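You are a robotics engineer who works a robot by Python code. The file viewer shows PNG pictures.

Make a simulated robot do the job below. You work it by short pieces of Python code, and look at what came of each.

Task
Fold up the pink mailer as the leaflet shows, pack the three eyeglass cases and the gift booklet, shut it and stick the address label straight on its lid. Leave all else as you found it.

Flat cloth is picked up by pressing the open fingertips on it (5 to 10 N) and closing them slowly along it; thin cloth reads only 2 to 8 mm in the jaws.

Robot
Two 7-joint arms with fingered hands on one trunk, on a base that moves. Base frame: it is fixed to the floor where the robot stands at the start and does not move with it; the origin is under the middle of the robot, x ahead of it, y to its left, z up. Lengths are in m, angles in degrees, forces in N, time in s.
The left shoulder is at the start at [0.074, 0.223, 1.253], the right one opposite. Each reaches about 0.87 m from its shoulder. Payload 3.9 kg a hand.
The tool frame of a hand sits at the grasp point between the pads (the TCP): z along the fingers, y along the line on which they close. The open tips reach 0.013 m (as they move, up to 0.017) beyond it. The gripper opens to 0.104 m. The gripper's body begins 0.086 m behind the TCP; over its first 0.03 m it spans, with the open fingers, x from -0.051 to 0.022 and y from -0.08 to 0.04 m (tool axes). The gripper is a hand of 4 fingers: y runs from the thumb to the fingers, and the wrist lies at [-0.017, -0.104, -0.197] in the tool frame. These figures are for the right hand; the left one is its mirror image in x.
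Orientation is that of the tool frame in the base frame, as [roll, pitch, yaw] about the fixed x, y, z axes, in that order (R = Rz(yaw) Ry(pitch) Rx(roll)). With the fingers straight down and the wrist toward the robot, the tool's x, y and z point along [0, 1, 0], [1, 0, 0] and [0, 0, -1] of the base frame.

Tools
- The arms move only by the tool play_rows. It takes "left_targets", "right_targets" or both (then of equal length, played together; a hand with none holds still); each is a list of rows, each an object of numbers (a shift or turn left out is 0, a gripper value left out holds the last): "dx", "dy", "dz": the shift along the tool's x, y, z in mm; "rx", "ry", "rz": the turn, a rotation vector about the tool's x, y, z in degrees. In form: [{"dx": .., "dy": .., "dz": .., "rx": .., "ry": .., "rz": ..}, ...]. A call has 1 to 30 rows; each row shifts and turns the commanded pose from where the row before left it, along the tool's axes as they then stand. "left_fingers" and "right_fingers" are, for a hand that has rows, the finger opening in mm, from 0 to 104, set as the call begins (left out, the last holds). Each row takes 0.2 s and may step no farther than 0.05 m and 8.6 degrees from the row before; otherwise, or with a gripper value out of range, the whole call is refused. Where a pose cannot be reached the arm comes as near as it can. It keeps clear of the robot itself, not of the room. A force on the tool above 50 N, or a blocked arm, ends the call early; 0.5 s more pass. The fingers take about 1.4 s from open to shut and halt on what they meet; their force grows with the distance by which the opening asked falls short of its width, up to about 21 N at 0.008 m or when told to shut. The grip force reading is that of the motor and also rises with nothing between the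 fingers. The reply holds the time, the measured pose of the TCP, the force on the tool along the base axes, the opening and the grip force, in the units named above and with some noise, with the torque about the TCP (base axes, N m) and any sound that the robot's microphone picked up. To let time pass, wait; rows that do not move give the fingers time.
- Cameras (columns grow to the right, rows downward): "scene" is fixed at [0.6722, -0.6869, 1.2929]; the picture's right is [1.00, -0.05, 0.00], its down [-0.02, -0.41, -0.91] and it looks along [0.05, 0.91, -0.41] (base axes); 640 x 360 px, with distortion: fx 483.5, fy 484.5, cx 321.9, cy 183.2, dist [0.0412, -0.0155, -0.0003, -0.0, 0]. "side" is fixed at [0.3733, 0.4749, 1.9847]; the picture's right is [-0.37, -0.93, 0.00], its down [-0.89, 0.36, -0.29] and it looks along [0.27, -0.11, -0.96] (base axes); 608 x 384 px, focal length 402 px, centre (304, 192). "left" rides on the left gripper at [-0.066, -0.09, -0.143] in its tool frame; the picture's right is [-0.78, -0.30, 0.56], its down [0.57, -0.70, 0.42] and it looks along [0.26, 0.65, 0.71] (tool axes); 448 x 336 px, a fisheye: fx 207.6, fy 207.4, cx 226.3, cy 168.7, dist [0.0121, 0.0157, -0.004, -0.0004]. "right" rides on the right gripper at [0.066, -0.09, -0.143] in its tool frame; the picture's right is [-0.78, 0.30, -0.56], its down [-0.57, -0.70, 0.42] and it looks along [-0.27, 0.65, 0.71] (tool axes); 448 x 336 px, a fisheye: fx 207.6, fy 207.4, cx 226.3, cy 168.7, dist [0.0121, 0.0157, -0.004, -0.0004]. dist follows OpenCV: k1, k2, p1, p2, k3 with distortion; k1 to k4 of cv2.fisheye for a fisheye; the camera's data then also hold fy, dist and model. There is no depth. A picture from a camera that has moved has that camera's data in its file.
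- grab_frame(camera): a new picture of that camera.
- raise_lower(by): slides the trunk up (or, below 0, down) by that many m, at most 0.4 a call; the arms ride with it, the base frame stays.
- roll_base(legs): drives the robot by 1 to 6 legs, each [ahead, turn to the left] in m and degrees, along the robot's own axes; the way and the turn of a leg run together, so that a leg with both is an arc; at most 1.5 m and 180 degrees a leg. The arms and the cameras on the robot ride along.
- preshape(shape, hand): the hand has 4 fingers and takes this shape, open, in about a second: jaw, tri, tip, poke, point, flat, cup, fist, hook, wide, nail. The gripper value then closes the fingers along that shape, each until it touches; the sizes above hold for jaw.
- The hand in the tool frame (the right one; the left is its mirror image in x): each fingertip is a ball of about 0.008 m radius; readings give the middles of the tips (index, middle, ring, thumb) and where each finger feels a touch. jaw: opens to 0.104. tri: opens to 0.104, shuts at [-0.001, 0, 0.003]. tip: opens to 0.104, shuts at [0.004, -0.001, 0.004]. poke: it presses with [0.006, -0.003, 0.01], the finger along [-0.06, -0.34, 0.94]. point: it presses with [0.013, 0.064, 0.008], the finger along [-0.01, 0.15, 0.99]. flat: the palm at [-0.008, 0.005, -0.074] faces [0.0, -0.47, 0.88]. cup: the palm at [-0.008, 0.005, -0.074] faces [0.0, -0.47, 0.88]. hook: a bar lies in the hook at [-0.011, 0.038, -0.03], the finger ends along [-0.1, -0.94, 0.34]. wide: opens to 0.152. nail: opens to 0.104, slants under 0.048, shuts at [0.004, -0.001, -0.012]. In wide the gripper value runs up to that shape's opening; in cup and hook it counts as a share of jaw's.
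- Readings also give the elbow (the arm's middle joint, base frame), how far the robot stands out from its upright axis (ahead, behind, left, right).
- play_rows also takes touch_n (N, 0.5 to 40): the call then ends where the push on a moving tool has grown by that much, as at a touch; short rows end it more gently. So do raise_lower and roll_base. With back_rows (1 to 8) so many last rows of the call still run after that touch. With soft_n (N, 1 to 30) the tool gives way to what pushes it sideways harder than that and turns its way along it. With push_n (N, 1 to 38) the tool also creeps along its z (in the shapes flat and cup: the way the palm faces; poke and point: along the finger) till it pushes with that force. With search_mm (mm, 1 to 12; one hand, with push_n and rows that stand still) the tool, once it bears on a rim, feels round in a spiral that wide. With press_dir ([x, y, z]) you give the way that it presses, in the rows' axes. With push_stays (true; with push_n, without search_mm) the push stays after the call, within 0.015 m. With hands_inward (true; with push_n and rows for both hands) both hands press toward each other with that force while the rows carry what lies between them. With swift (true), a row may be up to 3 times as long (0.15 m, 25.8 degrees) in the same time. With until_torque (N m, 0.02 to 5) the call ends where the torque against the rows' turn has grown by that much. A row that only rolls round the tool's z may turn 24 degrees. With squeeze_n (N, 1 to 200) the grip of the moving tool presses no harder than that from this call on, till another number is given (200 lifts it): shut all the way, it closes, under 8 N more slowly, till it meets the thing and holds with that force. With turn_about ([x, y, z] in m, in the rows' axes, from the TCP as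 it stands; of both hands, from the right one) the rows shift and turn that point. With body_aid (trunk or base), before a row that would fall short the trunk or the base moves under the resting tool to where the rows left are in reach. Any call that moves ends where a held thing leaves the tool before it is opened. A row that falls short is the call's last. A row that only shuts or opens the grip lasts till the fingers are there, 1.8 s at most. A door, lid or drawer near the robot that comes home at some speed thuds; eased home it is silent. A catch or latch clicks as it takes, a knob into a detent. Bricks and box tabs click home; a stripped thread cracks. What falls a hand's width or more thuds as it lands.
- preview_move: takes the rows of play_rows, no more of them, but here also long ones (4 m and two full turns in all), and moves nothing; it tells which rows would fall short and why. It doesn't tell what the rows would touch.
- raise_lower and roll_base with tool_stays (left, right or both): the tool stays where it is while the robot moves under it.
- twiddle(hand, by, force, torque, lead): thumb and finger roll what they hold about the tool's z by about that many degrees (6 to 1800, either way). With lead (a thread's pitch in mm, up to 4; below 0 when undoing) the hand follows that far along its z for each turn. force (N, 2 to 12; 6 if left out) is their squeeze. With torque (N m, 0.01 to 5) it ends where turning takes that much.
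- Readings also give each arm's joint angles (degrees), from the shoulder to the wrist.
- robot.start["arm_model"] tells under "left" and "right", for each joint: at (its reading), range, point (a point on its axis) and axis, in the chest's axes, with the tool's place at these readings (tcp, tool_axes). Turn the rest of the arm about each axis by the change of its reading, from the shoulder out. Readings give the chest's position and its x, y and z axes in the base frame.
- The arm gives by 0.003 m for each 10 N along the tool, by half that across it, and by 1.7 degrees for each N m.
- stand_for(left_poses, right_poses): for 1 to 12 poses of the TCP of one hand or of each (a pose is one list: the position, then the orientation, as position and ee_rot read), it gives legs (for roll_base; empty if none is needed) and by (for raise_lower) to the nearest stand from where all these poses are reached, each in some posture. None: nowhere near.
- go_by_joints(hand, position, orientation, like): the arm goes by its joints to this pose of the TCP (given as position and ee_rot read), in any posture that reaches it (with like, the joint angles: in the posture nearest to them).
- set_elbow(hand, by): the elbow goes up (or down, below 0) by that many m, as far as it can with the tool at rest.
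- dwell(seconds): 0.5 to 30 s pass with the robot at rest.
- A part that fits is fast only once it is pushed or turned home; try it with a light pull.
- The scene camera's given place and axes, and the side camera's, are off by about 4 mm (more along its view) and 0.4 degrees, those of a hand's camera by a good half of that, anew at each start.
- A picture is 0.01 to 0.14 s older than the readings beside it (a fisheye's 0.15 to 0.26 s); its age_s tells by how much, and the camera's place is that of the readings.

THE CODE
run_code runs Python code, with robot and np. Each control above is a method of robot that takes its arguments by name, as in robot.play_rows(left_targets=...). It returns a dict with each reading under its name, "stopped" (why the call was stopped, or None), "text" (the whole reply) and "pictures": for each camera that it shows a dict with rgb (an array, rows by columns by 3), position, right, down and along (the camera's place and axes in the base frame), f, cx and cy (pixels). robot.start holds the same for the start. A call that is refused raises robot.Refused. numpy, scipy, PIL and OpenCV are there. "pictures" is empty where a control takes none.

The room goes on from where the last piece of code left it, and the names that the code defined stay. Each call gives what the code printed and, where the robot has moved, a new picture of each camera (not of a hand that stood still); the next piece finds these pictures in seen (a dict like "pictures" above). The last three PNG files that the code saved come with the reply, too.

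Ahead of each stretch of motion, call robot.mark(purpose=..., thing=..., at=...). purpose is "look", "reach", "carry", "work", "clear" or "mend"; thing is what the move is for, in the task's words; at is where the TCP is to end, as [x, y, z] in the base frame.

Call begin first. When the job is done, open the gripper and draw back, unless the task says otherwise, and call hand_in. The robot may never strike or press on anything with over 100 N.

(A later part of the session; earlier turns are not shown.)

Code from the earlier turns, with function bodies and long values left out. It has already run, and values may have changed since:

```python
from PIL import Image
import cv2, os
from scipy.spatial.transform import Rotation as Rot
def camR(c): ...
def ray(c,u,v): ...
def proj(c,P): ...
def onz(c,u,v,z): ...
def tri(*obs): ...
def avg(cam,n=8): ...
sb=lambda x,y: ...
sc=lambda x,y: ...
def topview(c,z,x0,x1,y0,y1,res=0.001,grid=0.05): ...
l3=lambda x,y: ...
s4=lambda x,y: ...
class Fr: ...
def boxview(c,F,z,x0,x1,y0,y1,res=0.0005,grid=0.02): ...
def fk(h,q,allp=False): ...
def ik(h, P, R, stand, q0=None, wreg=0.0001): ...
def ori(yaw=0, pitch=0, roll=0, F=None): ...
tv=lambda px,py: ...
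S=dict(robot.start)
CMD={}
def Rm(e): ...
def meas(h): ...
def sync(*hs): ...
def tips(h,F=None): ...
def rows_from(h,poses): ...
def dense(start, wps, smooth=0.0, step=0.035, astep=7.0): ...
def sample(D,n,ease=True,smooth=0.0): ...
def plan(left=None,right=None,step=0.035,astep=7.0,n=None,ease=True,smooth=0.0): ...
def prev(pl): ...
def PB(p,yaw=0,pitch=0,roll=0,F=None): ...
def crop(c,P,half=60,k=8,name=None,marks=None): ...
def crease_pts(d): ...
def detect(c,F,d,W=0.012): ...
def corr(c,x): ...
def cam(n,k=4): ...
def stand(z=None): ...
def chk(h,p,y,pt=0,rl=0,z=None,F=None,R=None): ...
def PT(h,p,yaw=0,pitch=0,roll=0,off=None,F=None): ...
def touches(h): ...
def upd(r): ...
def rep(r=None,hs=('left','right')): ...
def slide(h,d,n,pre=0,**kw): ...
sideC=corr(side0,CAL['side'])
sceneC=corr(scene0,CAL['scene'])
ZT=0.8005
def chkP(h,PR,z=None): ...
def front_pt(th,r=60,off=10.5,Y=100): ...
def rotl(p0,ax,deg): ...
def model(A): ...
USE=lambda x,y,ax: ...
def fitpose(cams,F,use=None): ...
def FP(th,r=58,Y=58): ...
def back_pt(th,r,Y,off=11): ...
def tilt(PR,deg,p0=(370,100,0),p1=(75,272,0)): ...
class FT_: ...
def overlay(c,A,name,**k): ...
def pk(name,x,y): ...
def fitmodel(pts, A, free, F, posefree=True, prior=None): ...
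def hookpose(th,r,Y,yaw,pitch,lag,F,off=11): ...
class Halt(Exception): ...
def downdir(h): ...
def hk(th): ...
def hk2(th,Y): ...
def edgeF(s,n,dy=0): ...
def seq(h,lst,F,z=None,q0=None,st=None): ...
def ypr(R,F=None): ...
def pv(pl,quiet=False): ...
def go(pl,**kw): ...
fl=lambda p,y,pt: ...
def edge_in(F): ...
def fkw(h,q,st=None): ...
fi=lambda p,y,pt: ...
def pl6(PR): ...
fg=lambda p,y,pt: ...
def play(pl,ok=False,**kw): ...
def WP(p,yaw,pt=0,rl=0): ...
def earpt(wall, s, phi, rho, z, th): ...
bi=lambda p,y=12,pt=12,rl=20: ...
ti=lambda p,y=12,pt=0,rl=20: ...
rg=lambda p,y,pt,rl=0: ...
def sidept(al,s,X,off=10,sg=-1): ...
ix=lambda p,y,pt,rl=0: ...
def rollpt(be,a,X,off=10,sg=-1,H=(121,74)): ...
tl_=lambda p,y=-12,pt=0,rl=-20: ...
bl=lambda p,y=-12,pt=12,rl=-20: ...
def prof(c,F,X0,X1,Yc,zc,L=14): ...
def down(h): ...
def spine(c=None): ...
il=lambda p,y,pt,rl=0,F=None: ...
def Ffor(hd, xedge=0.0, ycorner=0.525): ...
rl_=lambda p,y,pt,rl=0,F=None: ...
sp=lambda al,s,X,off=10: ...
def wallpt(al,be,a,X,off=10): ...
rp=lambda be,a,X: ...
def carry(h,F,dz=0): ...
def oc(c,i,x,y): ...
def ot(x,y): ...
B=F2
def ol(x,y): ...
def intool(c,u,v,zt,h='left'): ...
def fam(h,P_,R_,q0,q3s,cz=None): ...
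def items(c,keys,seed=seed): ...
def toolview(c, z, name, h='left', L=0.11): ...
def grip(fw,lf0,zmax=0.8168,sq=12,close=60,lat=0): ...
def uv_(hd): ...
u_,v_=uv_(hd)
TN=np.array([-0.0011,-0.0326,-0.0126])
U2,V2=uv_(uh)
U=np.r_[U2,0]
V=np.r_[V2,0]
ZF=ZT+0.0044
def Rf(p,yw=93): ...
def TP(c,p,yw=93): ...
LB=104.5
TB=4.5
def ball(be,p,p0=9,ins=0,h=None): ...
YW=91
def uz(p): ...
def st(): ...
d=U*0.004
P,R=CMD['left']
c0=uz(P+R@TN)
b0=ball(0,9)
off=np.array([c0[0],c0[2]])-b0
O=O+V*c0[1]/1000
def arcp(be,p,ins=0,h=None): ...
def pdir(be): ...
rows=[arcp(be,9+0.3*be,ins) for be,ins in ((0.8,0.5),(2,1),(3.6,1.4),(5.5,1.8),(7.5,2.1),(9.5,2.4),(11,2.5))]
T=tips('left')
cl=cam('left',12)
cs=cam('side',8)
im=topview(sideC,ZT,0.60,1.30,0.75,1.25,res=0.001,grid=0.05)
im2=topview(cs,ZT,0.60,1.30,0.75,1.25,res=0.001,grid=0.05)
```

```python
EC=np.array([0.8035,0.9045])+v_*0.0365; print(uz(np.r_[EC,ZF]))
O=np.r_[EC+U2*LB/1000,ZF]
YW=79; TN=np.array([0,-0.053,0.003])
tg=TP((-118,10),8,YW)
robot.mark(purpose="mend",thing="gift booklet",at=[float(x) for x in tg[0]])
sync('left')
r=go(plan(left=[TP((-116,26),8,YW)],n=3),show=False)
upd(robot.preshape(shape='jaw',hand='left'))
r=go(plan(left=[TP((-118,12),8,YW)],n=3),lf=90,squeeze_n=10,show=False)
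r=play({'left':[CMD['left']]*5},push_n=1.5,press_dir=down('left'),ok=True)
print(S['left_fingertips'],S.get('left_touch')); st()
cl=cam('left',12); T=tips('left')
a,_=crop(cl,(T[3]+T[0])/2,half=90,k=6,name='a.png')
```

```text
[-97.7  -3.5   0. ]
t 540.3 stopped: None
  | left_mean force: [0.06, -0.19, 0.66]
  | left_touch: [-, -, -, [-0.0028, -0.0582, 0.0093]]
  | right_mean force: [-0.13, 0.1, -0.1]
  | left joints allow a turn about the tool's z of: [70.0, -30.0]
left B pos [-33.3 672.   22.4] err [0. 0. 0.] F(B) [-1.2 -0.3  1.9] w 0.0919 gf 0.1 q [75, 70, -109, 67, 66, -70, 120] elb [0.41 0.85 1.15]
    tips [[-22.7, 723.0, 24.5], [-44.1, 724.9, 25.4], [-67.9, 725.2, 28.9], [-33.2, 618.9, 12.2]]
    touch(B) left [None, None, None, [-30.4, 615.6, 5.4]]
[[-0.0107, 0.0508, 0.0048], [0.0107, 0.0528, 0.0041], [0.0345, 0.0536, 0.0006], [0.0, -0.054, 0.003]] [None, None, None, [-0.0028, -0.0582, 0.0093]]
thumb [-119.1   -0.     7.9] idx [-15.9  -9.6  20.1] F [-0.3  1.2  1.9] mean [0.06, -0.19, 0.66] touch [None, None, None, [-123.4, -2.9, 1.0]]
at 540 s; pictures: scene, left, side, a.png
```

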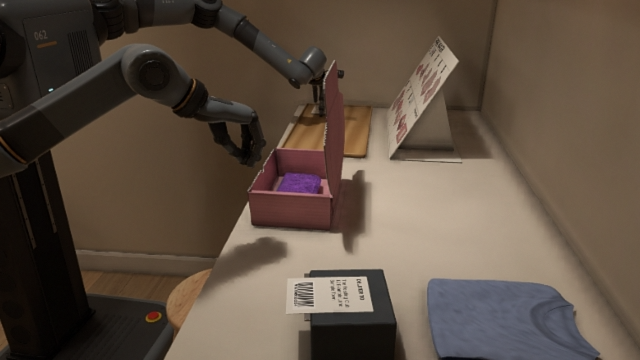

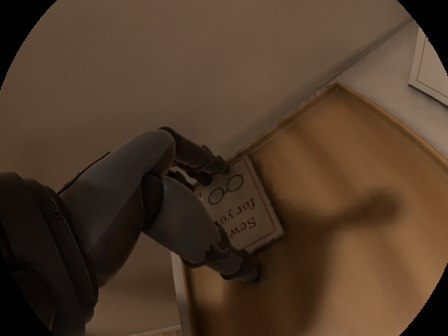

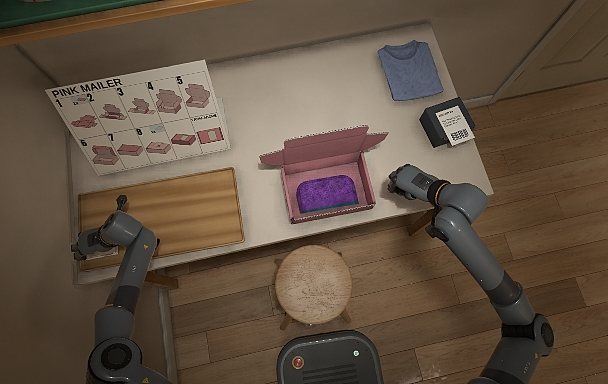

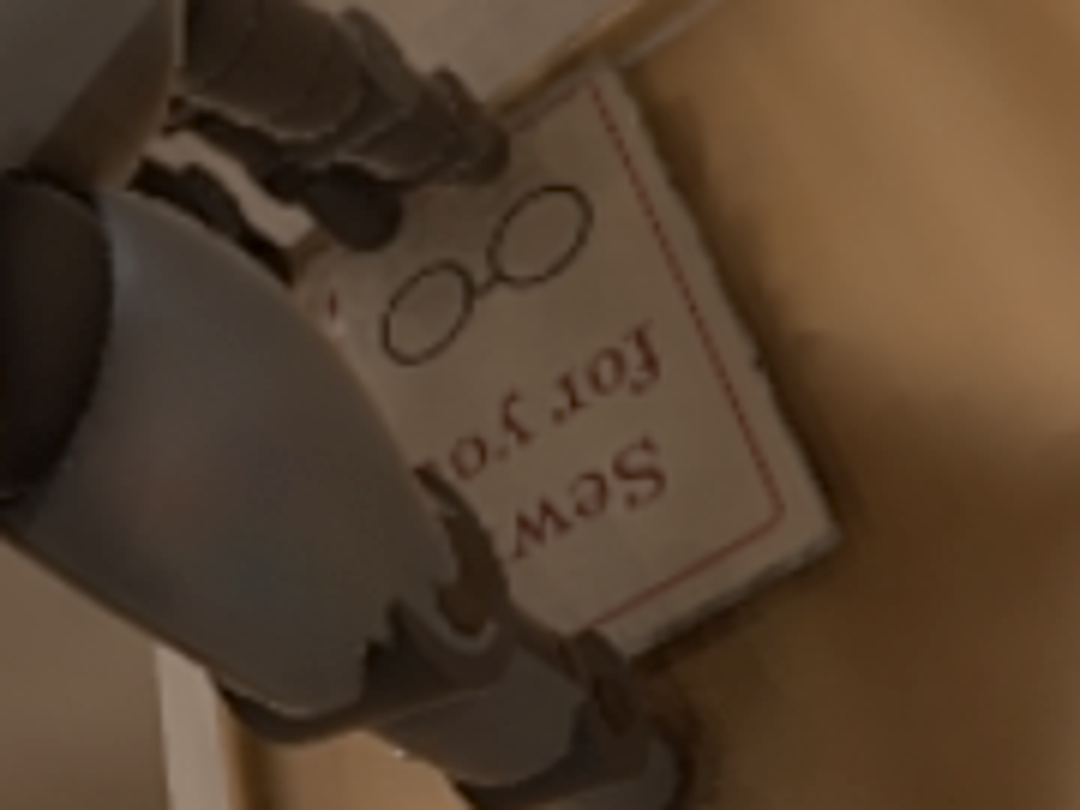

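```python
TN=np.array([0,-0.0535,0.003]); sync('left'); P,R=CMD['left']; c0=uz(P+R@TN); print(c0, ypr(R))
P0=5.5
def ball2(be,p,ins=0,h=None):
    g=be+p-P0; b=np.radians(be)
    if h is None: h=TB+8*np.sin(np.radians(26-g)) if g<26 else (TB-8*np.radians(g-26) if g<58 else -8*np.sin(np.radians(min(g-58,90))))
    d=(h-TB) if h>TB else (h if h<0 else 0)
    s=LB+np.sqrt(max(64-d*d,0))
    return np.array([-TB*np.sin(b)+ins,0])+s*np.array([-np.cos(b),np.sin(b)])+h*np.array([np.sin(b),np.cos(b)])
dz0=c0[2]-8.0
def a2(be,p,ins,h=None): return TP(ball2(be,p,ins,h)+[0,dz0],p,YW)
rows=[a2(0,7,-4.5),a2(0,P0,-1.5),a2(0,P0,0.8),a2(0,P0,2.2)]+[a2(*x) for x in ((0.8,8,3.2),(1.9,11,4.2),(3.3,14,5.1),(5.1,17,5.9),(7.4,20,6.5),(10,22,7),(13,24,7.4))]
for Pq,Rq in rows: print(uz(Pq+Rq@TN),end=' ')
robot.mark(purpose="work",thing="gift booklet",at=[float(x) for x in rows[-1][0]])
r=go({'left':rows},hold=2,ok=True)
st()
cl=cam('left',12); T=tips('left')
a,_=crop(cl,(T[3]+T[0])/2,half=90,k=6,name='a.png')
```

```text
[-119.6   -0.     7.9] (np.float64(90.1), np.float64(7.7), np.float64(-0.2))
[-116.3    0.     7.7] [-113.2    0.     7.9] [-110.9   -0.     7.9] [-109.5   -0.     7.9] [-108.6   -0.     9. ] [-107.7    0.    10.7] [-106.9   -0.    12.8] [-105.9   -0.    15.7] [-105.     0.    19.4] [-103.8   -0.    23.8] [-102.4   -0.    28.8] t 543.1 stopped: None
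  | left_mean force: [0.23, 0.18, 0.48]
  | right_mean force: [-0.18, 0.05, -0.23]
  | left joints allow a turn about the tool's z of: [90.0, -30.0]
left B pos [-31.8 683.2  56.8] err [ 1.1 -1.  -0.9] F(B) [-0.2  1.   0.2] w 0.0926 gf 0.0 q [76, 69, -113, 71, 52, -79, 128] elb [0.42 0.85 1.16]
    tips [[-20.8, 731.5, 73.2], [-42.2, 733.2, 74.6], [-66.0, 732.7, 78.0], [-32.1, 635.2, 32.0]]
thumb [-103.4   -1.    27.8] idx [ -7.4 -11.4  68.8] F [1.  0.2 0.2] mean [0.23, 0.18, 0.48] touch None
at 543 s; pictures: scene, left, side, a.png
```

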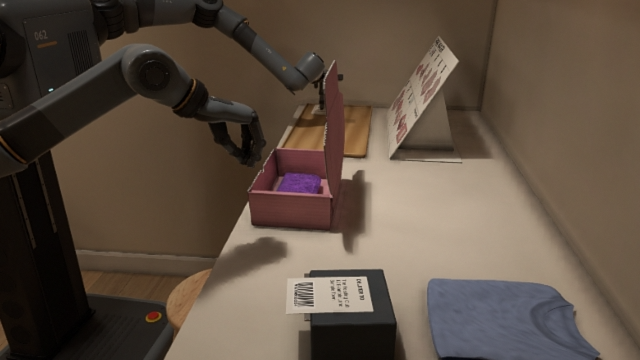

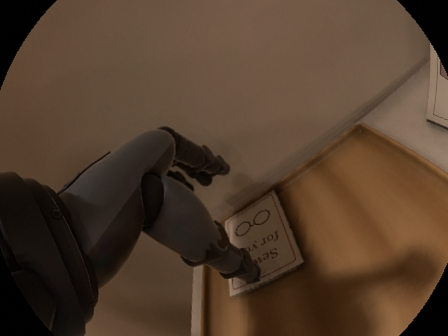

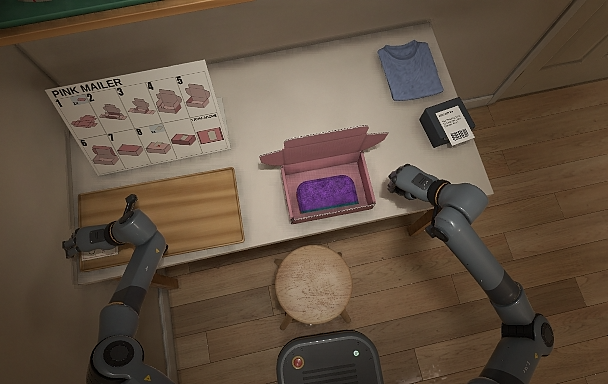

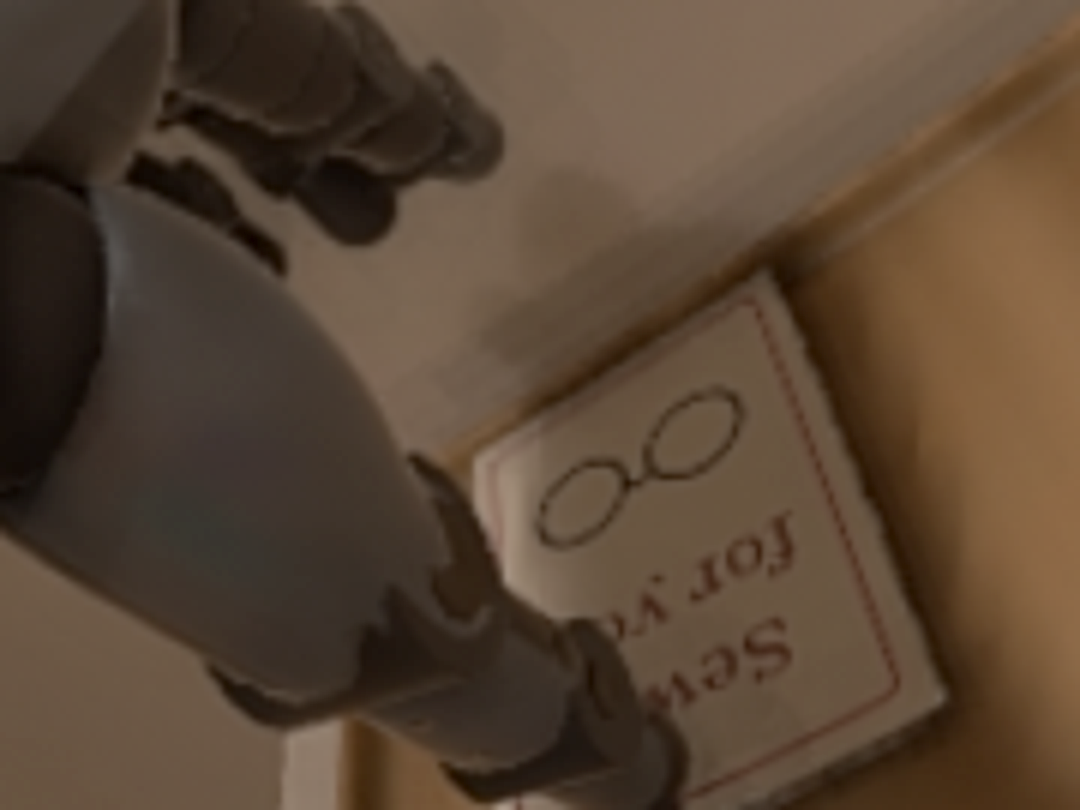

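```python
cl=cam('left',12)
im=topview(cl,0.8094,0.68,0.90,0.84,1.10,res=0.00025,grid=0.02); im=(255*(im/255.)**0.75).astype(np.uint8); Image.fromarray(im).save('b.png')
cs=cam('side',8)
a,_=crop(sideC,[0.78,0.53,ZT],half=30,k=12); b,_=crop(cs,[0.78,0.53,ZT],half=30,k=12); Image.fromarray(np.hstack([a,b])).save('a.png')
print(cl['position'])
```

```text
[0.8168 0.8112 0.9533]
at 543 s; pictures: b.png, a.png
```

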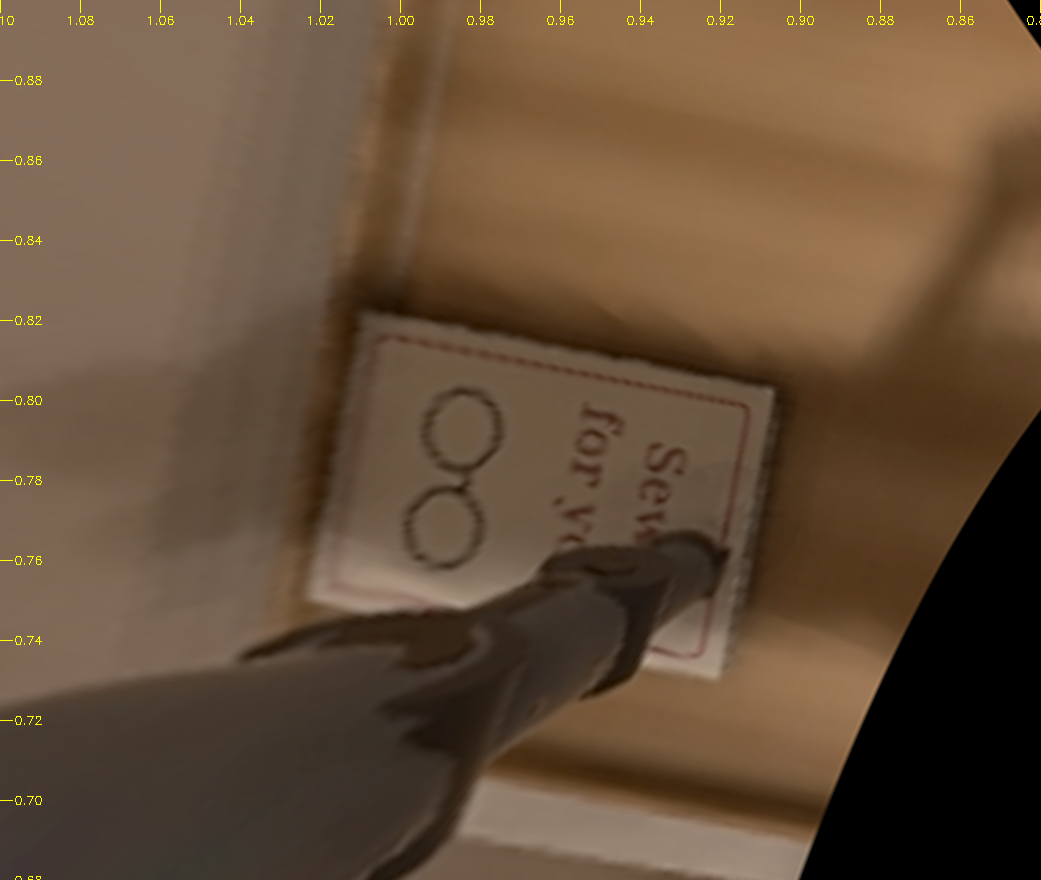

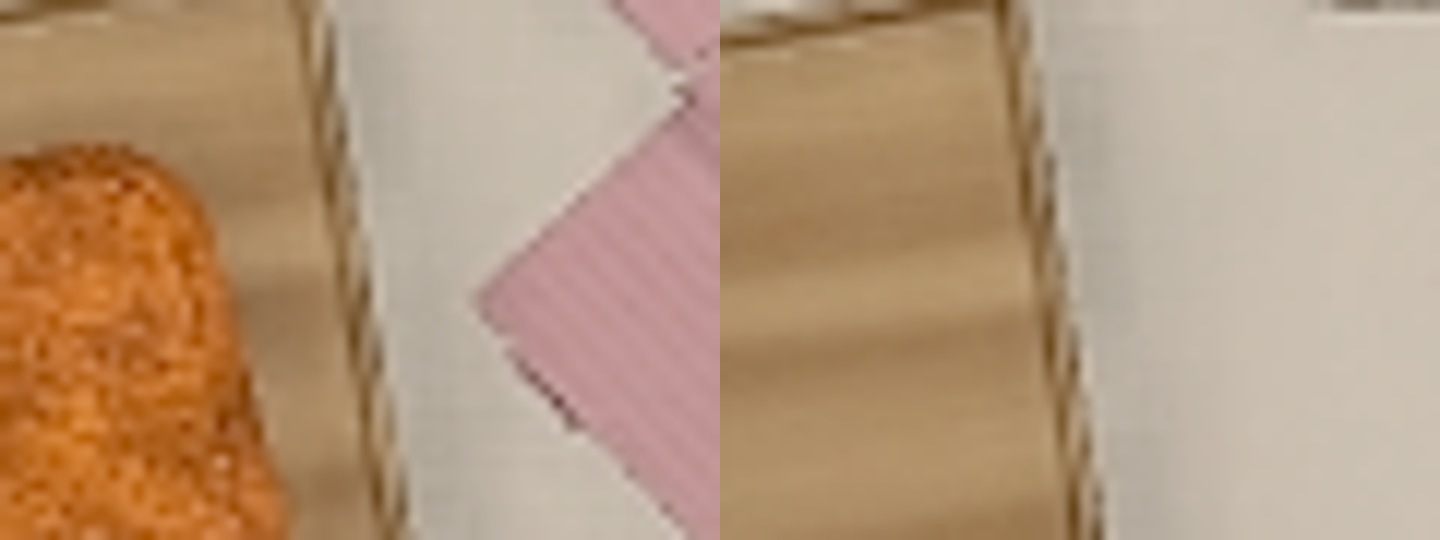

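```python
cl=cam('left',24); T=tips('left'); P,R=meas('left')
a,(x0,y0,k)=crop(cl,T[3]-R[:,2]*0.006,half=30,k=20); a=np.clip((a.astype(float)-25)*2.2,0,255).astype(np.uint8)
for d,col in (((0,0,0),(0,255,0)),((0,0,8),(255,255,0)),((-8,0,0),(255,0,0)),((0,8,0),(0,128,255)),((0,-8,0),(0,255,255)),((0,0,-20),(255,0,255))):
    m=proj(cl,T[3]+R@np.array(d)/1000)[0]; cv2.drawMarker(a,(int((m[0]-x0+.5)*k),int((m[1]-y0+.5)*k)),col,cv2.MARKER_CROSS,18,2)
Image.fromarray(a).save('a.png')
a,_=crop(sceneC,[0.4,-0.25,1.0],half=200,k=3,name='b.png')
print([k for k in robot.start.keys()]); print(robot.start.get('right_position'),robot.start.get('right_ee_rot'))
```

```text
['stopped', 'text', 't', 'left_position', 'left_ee_rot', 'left_force', 'left_moment', 'left_grip_width', 'left_gripper_force', 'left_shape', 'left_fingertips', 'left_joint angles', 'left_elbow', 'right_position', 'right_ee_rot', 'right_force', 'right_moment', 'right_grip_width', 'right_gripper_force', 'right_shape', 'right_fingertips', 'right_joint angles', 'right_elbow', 'trunk travel left (down, up)', 'robot x, y, heading', 'stands out', 'chest position', 'chest axes', 'pictures', 'arm_model']
[0.4654, -0.1811, 1.0677] [180.0, -0.1, 90.0]
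at 543 s; pictures: a.png, b.png
```

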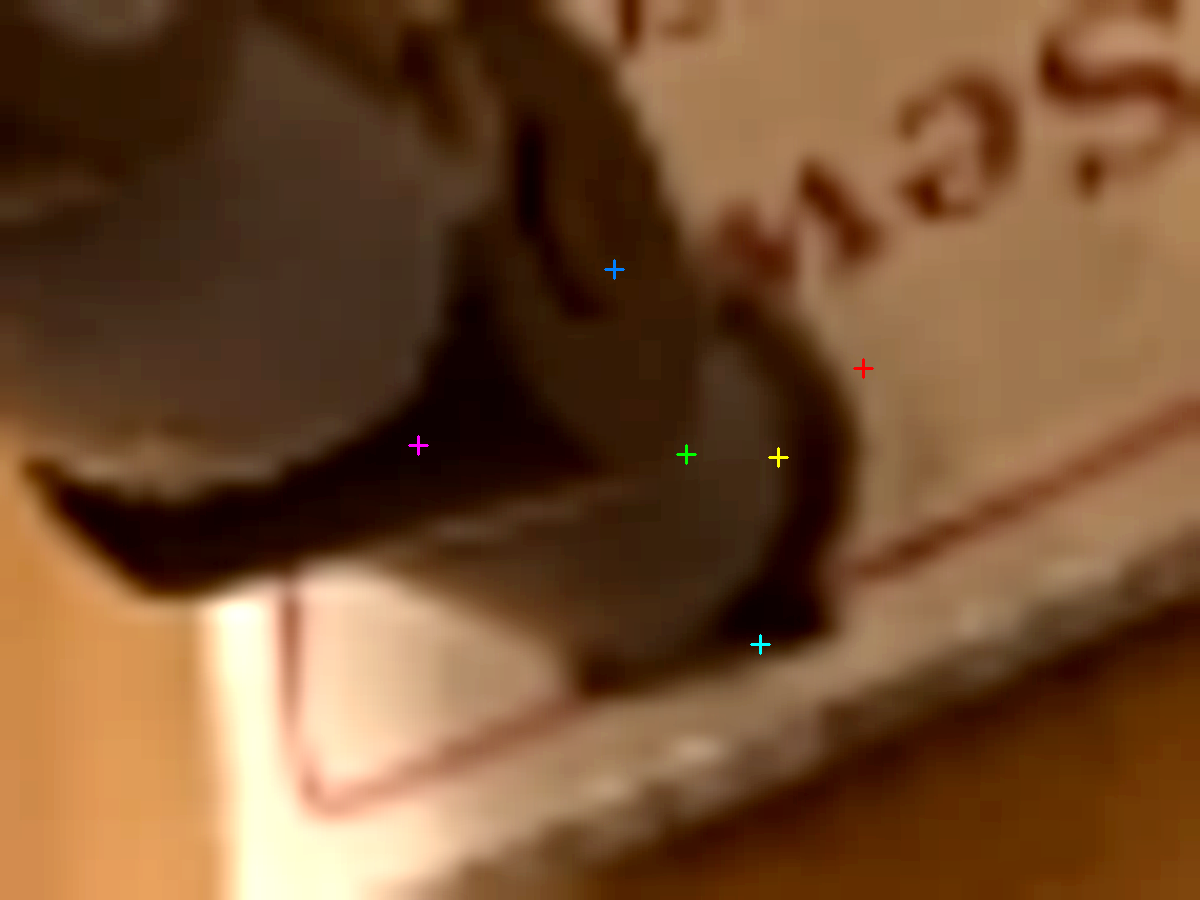

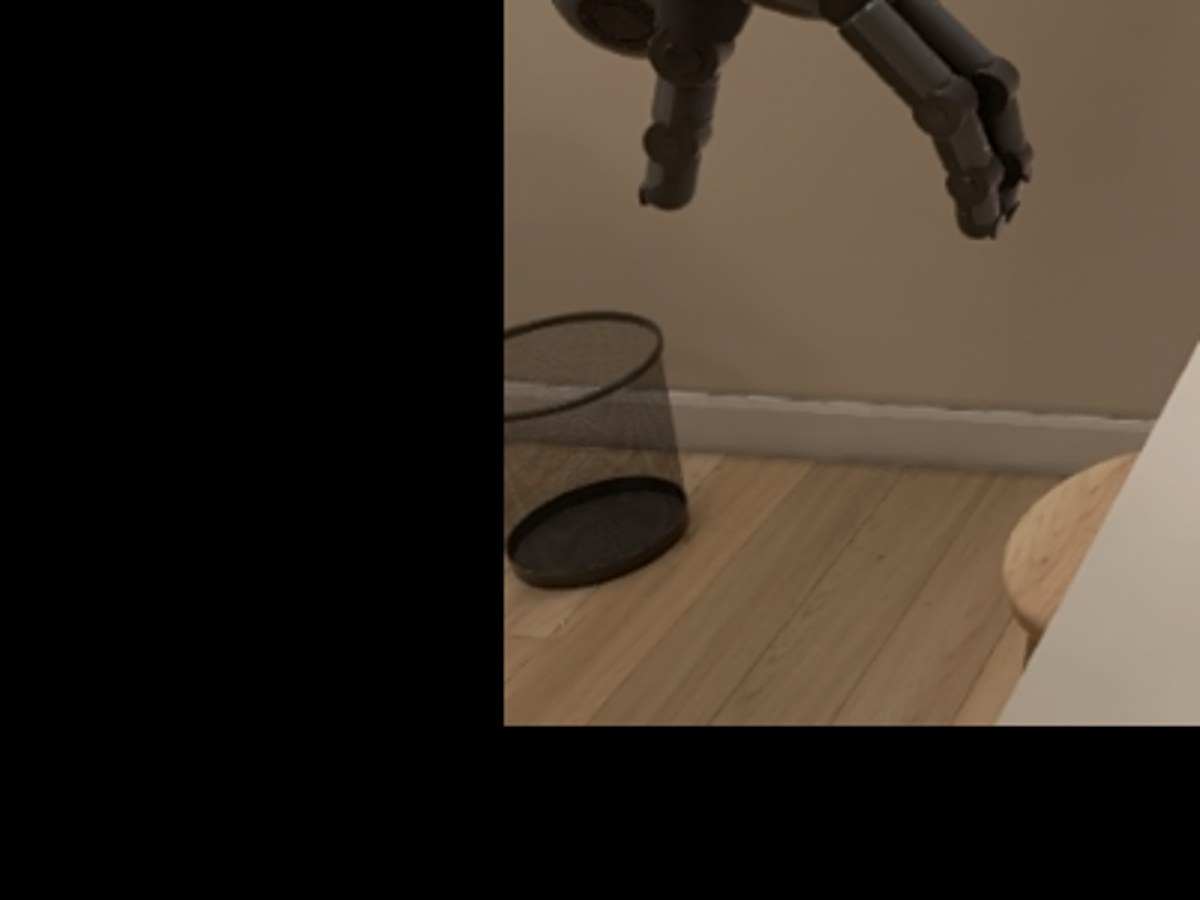

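```python
def sidev(c,y,x0,x1,z0,z1,res=0.0001):
    xs=np.arange(x0,x1,res); zs=np.arange(z1,z0,-res); Z,X=np.meshgrid(zs,xs,indexing='ij')
    uv=proj(c,np.stack([X.ravel(),np.full(X.size,y),Z.ravel()],1)).reshape(*X.shape,2).astype(np.float32)
    im=cv2.remap(c['rgb'],uv[...,0].copy(),uv[...,1].copy(),cv2.INTER_LANCZOS4); return np.clip((im.astype(float)-15)*2.2,0,255).astype(np.uint8)
a=sidev(sceneC,-0.181,0.375,0.435,1.045,1.125); b=sidev(sceneC,-0.205,0.495,0.555,1.045,1.125)
Image.fromarray(np.hstack([a,b])).save('a.png')
```

```text
at 543 s; pictures: a.png
```

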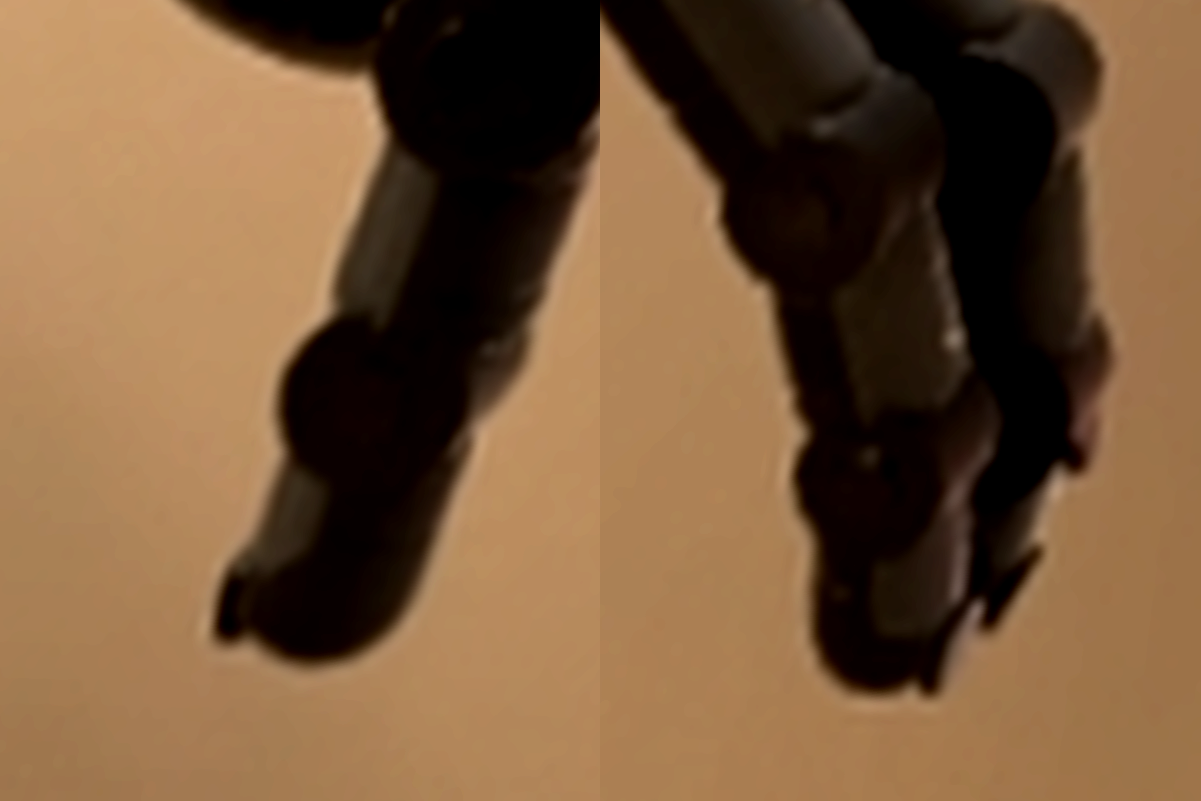

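```python
im=topview(sideC,0.0,-0.1,1.0,0.75,1.35,res=0.001,grid=0.05); Image.fromarray((255*(im/255.)**0.6).astype(np.uint8)).save('a.png')
cc=cam('scene',8)
im=topview(cc,0.0,-0.3,0.7,0.75,1.35,res=0.001,grid=0.05); Image.fromarray((255*(im/255.)**0.6).astype(np.uint8)).save('b.png')
```

```text
at 543 s; pictures: a.png, b.png
```

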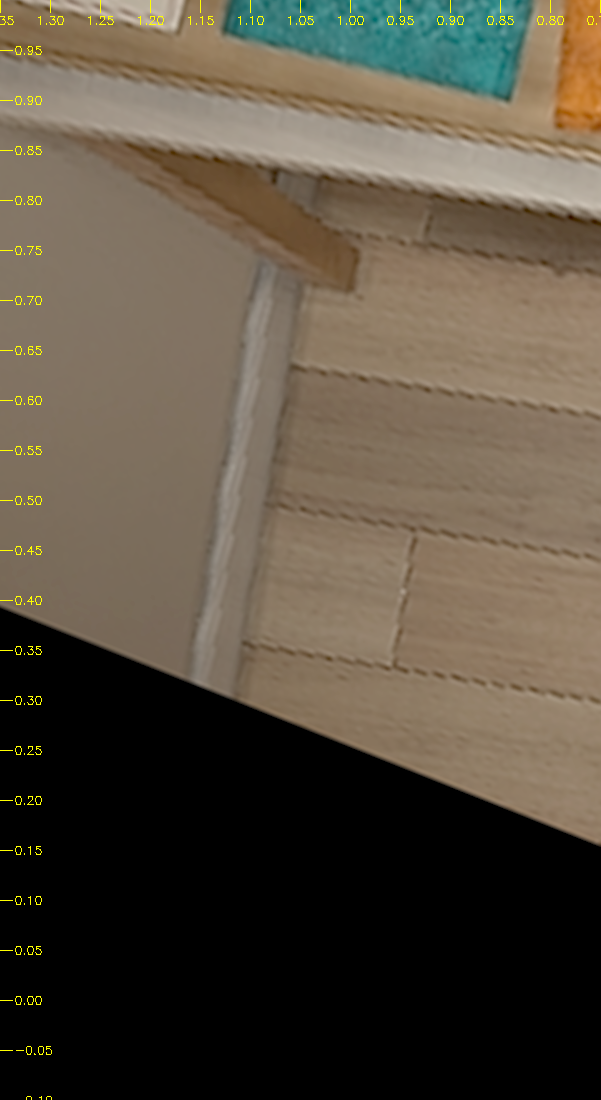

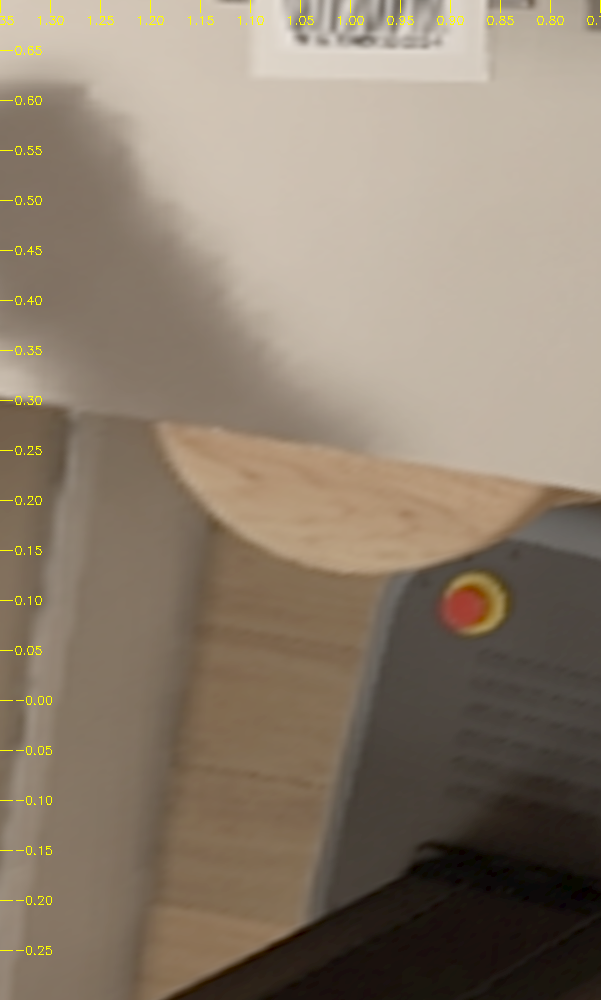

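```python
O=O+U*0.001
YW=39; TN=np.array([0,-0.060,0.001]); P0=5.5
seq('left',[TP((-118,10),P0,39),TP((-100,25),25,39),TP((-92,50),45,55),TP((-80,72),65,79)],B,q0=S['left_joint angles'])
tg=TP((-107,8),P0,YW)
robot.mark(purpose="mend",thing="gift booklet",at=[float(x) for x in tg[0]])
sync('left')
r=go(plan(left=[TP((-119,26),10,YW)]),lf=104,show=False)
upd(robot.preshape(shape='tri',hand='left'))
r=go(plan(left=[TP((-118,11),P0,YW)],n=3),show=False)
r=play({'left':[CMD['left']]*6},push_n=1.5,press_dir=down('left'),ok=True)
print(S['left_fingertips'],S.get('left_touch')); st(); print([uz(t) for t in tips('left')])
cl=cam('left',12); T=tips('left')
a,_=crop(cl,(T[3]+T[0])/2,half=110,k=5,name='a.png')
```

```text
l [  6. 668.  20.] q [  74.   75. -111.   69.   61.  -42.   89.] 0.0 0.0 elb [0.4  0.87 1.16]
l [  6. 681.  50.] q [  76.   75. -115.   74.   39.  -55.  101.] 0.0 0.0 elb [0.4  0.87 1.16]
l [ -9. 686.  94.] q [  76.   69. -118.   73.   29.  -80.  116.] 0.0 0.0 elb [0.42 0.85 1.15]
l [-33. 684. 131.] q [  71.   59. -118.   63.   27. -104.  135.] 0.0 0.0 elb [0.44 0.82 1.11]
t 548.4 stopped: None
  | left_mean force: [-0.07, 0.08, -0.03]
  | left_touch: [-, -, -, [0.0, -0.0614, 0.0091]]
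  | right_mean force: [0.24, 0.0, -0.22]
  | left joints allow a turn about the tool's z of: [30.0, -50.0]
left B pos [  3.9 669.   18.5] err [0. 0. 0.] F(B) [-0.1 -0.3  1. ] w 0.103 gf 0.1 q [75, 75, -113, 69, 61, -41, 90] elb [0.4  0.87 1.16]
    tips [[49.9, 705.2, 19.0], [34.0, 722.0, 20.6], [-22.8, 677.4, 73.2], [-35.6, 622.8, 12.6]]
    touch(B) left [None, None, None, [-35.8, 623.4, 4.5]]
[[-0.0117, 0.0573, 0.0033], [0.0114, 0.0599, 0.0034], [0.0293, -0.0065, -0.0536], [0.0, -0.061, 0.001]] [None, None, None, [0.0, -0.0614, 0.0091]]
thumb [-116.4    1.7    8.3] idx [-34.1 -82.4  14.6] F [-0.3  0.1  1. ] mean [-0.07, 0.08, -0.03] touch [None, None, None, [-116.7, 2.6, 0.1]]
[array([-34.1, -82.4,  14.6]), array([-17.4, -66.3,  16.2]), array([-62.5,  -9.9,  68.8]), array([-117.2,    2.4,    8.2])]
at 548 s; pictures: scene, left, side, a.png
```

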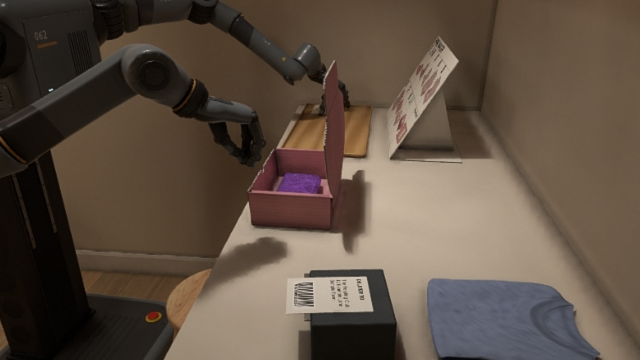

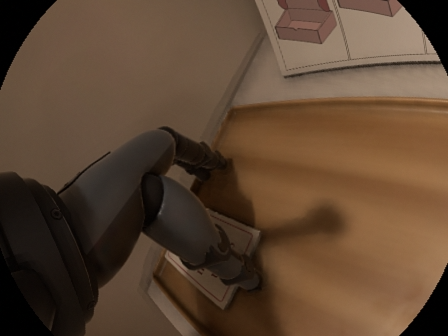

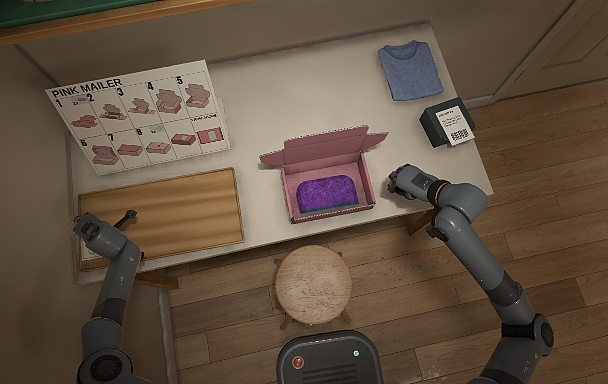

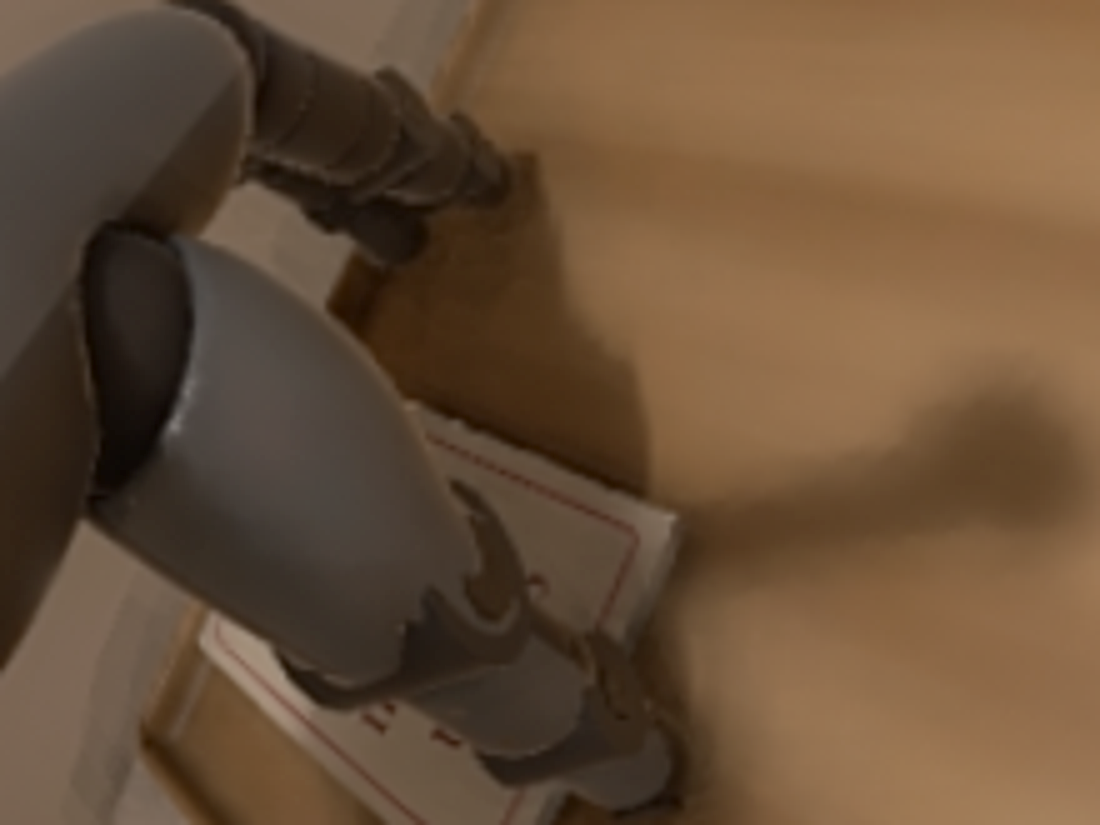

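```python
cs0=cam('side',8)
P,R=CMD['left']; d=U*0.009
robot.mark(purpose="work",thing="gift booklet",at=[float(x) for x in P+d])
r=play({'left':[(P+d*f-[0,0,0.0003],R) for f in (0.3,0.6,0.85,1,1,1,1)]},ok=True)
st(); print(S['left_fingertips'],S.get('left_touch'))
cl=cam('left',12)
im=topview(cl,0.8094,0.68,0.90,0.84,1.10,res=0.00025,grid=0.02); im=(255*(im/255.)**0.75).astype(np.uint8); Image.fromarray(im).save('b.png')
def trayshift(c0,c1):
    out=[]
    for c in (c0,c1):
        xs=np.arange(0.70,0.80,0.002); us=np.arange(-0.03,0.03,0.0002)
        W=np.array([[np.r_[np.array([x,0.535-0.2*(x-0.78)])+U2*u,ZT+0.008] for u in us] for x in xs])
        uv=proj(c,W.reshape(-1,3)).reshape(len(xs),len(us),2).astype(np.float32)
        out.append(cv2.remap(c['rgb'].astype(np.float32),uv[...,0].copy(),uv[...,1].copy(),cv2.INTER_CUBIC)[...,2].mean(0))
    g0,g1=np.gradient(out[0]),np.gradient(out[1]); cc_=np.correlate(g1,g0,'same'); return (np.argmax(cc_)-len(g0)//2)*0.2
cs1=cam('side',8); print('tray',trayshift(cs0,cs1),trayshift(sideC,cs1))
```

```text
t 550.2 stopped: None
  | left_mean force: [-0.66, -1.59, 0.3]
  | left_touch: [-, -, -, [0.0031, -0.0561, 0.0062]]
  | right_mean force: [-0.02, -0.4, -0.01]
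  | left joints allow a turn about the tool's z of: [30.0, -40.0]
left B pos [  5.7 677.9  19. ] err [ 1.7 -0.   0.8] F(B) [-0.6 -2.2 -0.1] w 0.0986 gf 0.0 q [75, 75, -113, 67, 62, -40, 88] elb [0.4  0.87 1.16]
    tips [[51.6, 714.2, 19.5], [35.7, 731.1, 21.1], [-21.0, 686.3, 73.7], [-32.4, 632.0, 14.5]]
    touch(B) left [None, None, None, [-33.0, 638.0, 8.5]]
thumb [-107.5   -0.     8.8] idx [-25.  -84.   15.1] F [-2.2  0.6 -0.1] mean [-0.66, -1.59, 0.3] touch [None, None, None, [-102.0, -0.1, 4.1]]
[[-0.0117, 0.0573, 0.0033], [0.0114, 0.0599, 0.0034], [0.0293, -0.0065, -0.0536], [-0.0008, -0.0598, -0.0003]] [None, None, None, [0.0031, -0.0561, 0.0062]]
tray 0.4 6.800000000000001
at 550 s; pictures: scene, left, side, b.png
```

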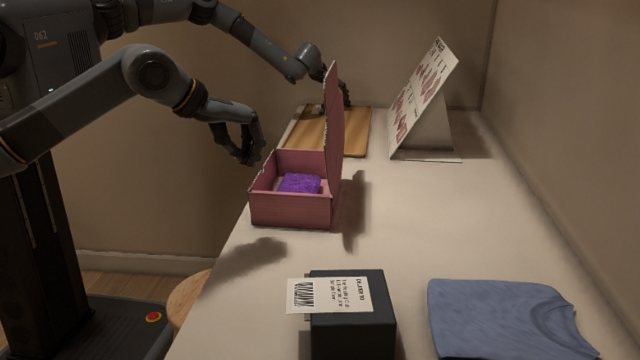

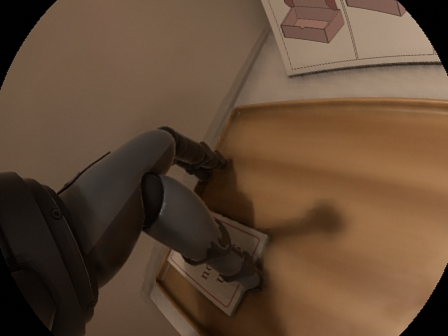

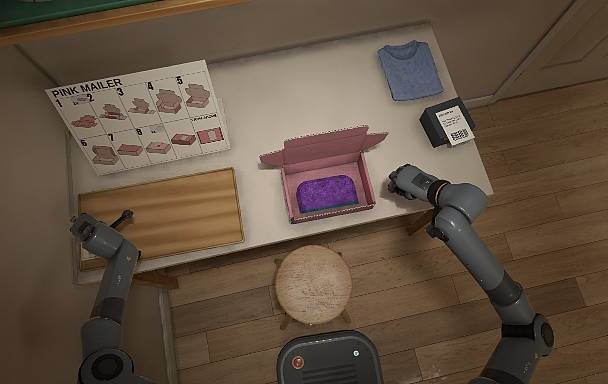

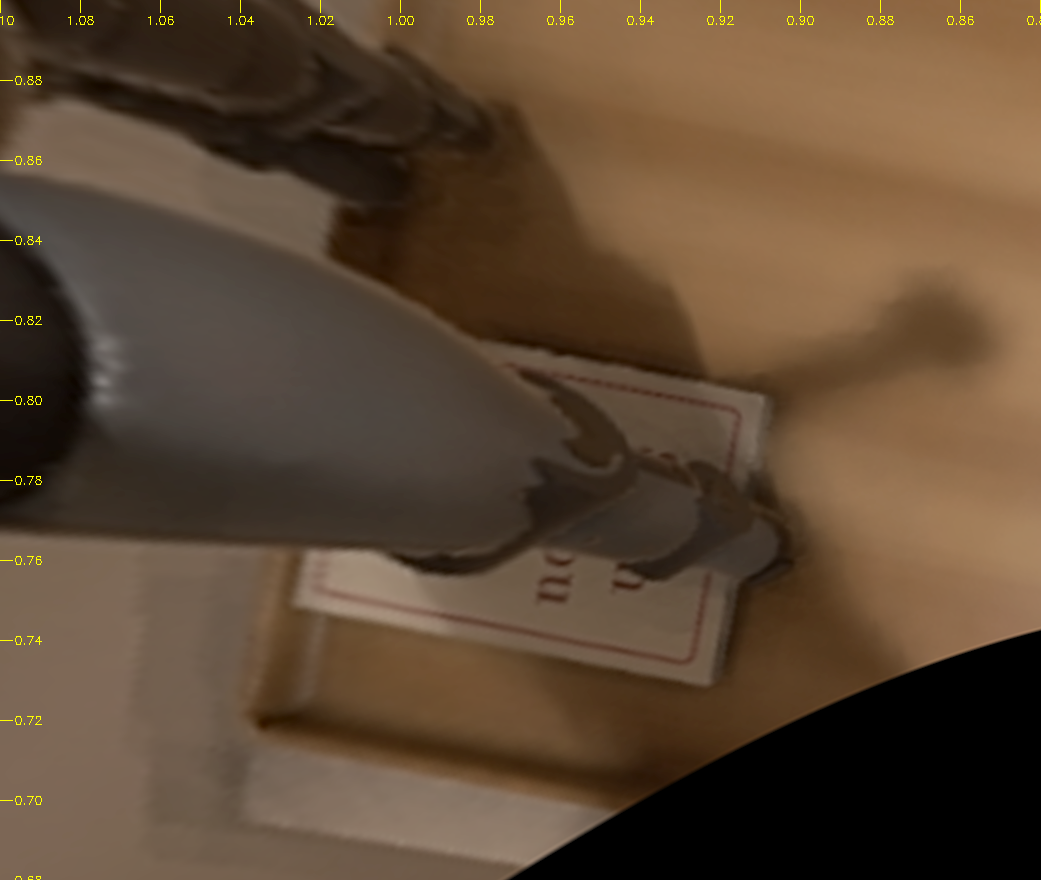

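```python
P,R=CMD['left']; TN=np.array([0,-0.0605,0.0005]); C0=P+R@TN; R0=R.copy(); print(uz(C0))
def rp(dp,du,dz,dv=0,dyw=0):
    Rn=Rot.from_rotvec(-V*np.radians(dp)).as_matrix()@Rot.from_euler('z',dyw,degrees=True).as_matrix()@R0
    return (C0+U*du/1000+V*dv/1000+[0,0,dz/1000]-Rn@TN,Rn)
rows=[rp(*x) for x in ((3,0.4,-0.6),(7,0.8,-1.1),(11,1.2,-1.1),(15,1.8,-0.6),(19,2.5,0.6),(22,3.2,2.5),(25,3.9,5.2),(27,4.7,8.5),(29,5.6,12.5),(30,6.3,16))]
robot.mark(purpose="work",thing="gift booklet",at=[float(x) for x in rows[-1][0]])
r=go({'left':rows},hold=3,ok=True)
st(); print(S['left_fingertips'],S.get('left_touch'))
cl=cam('left',12); T=tips('left')
a,_=crop(cl,(T[3]+T[0])/2,half=110,k=5,name='a.png')
cs1=cam('side',8); print('tray',trayshift(cs0,cs1),trayshift(sideC,cs1))
```

```text
[-107.9    2.1    8.5]
t 552.9 stopped: None
  | left_mean force: [0.29, -0.19, 0.22]
  | right_mean force: [0.03, -0.18, -0.33]
  | left joints allow a turn about the tool's z of: [60.0, -50.0]
left B pos [  5.6 675.9  55.7] err [ 1.7  0.5 -0.9] F(B) [-0.2 -0.4 -0.5] w 0.1005 gf 0.1 q [78, 71, -120, 74, 32, -62, 106] elb [0.41 0.86 1.16]
    tips [[51.6, 707.2, 74.2], [35.6, 721.0, 84.0], [-21.1, 656.0, 107.3], [-32.8, 639.1, 27.9]]
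thumb [-101.3    0.3   23.9] idx [-32.1 -84.   69.8] F [-0.4  0.2 -0.5] mean [0.29, -0.19, 0.22] touch None
[[-0.0117, 0.0573, 0.0033], [0.0114, 0.0599, 0.0034], [0.0293, -0.0065, -0.0536], [-0.0004, -0.06, 0.001]] None
tray 4.4 10.8
at 553 s; pictures: scene, left, side, a.png
```

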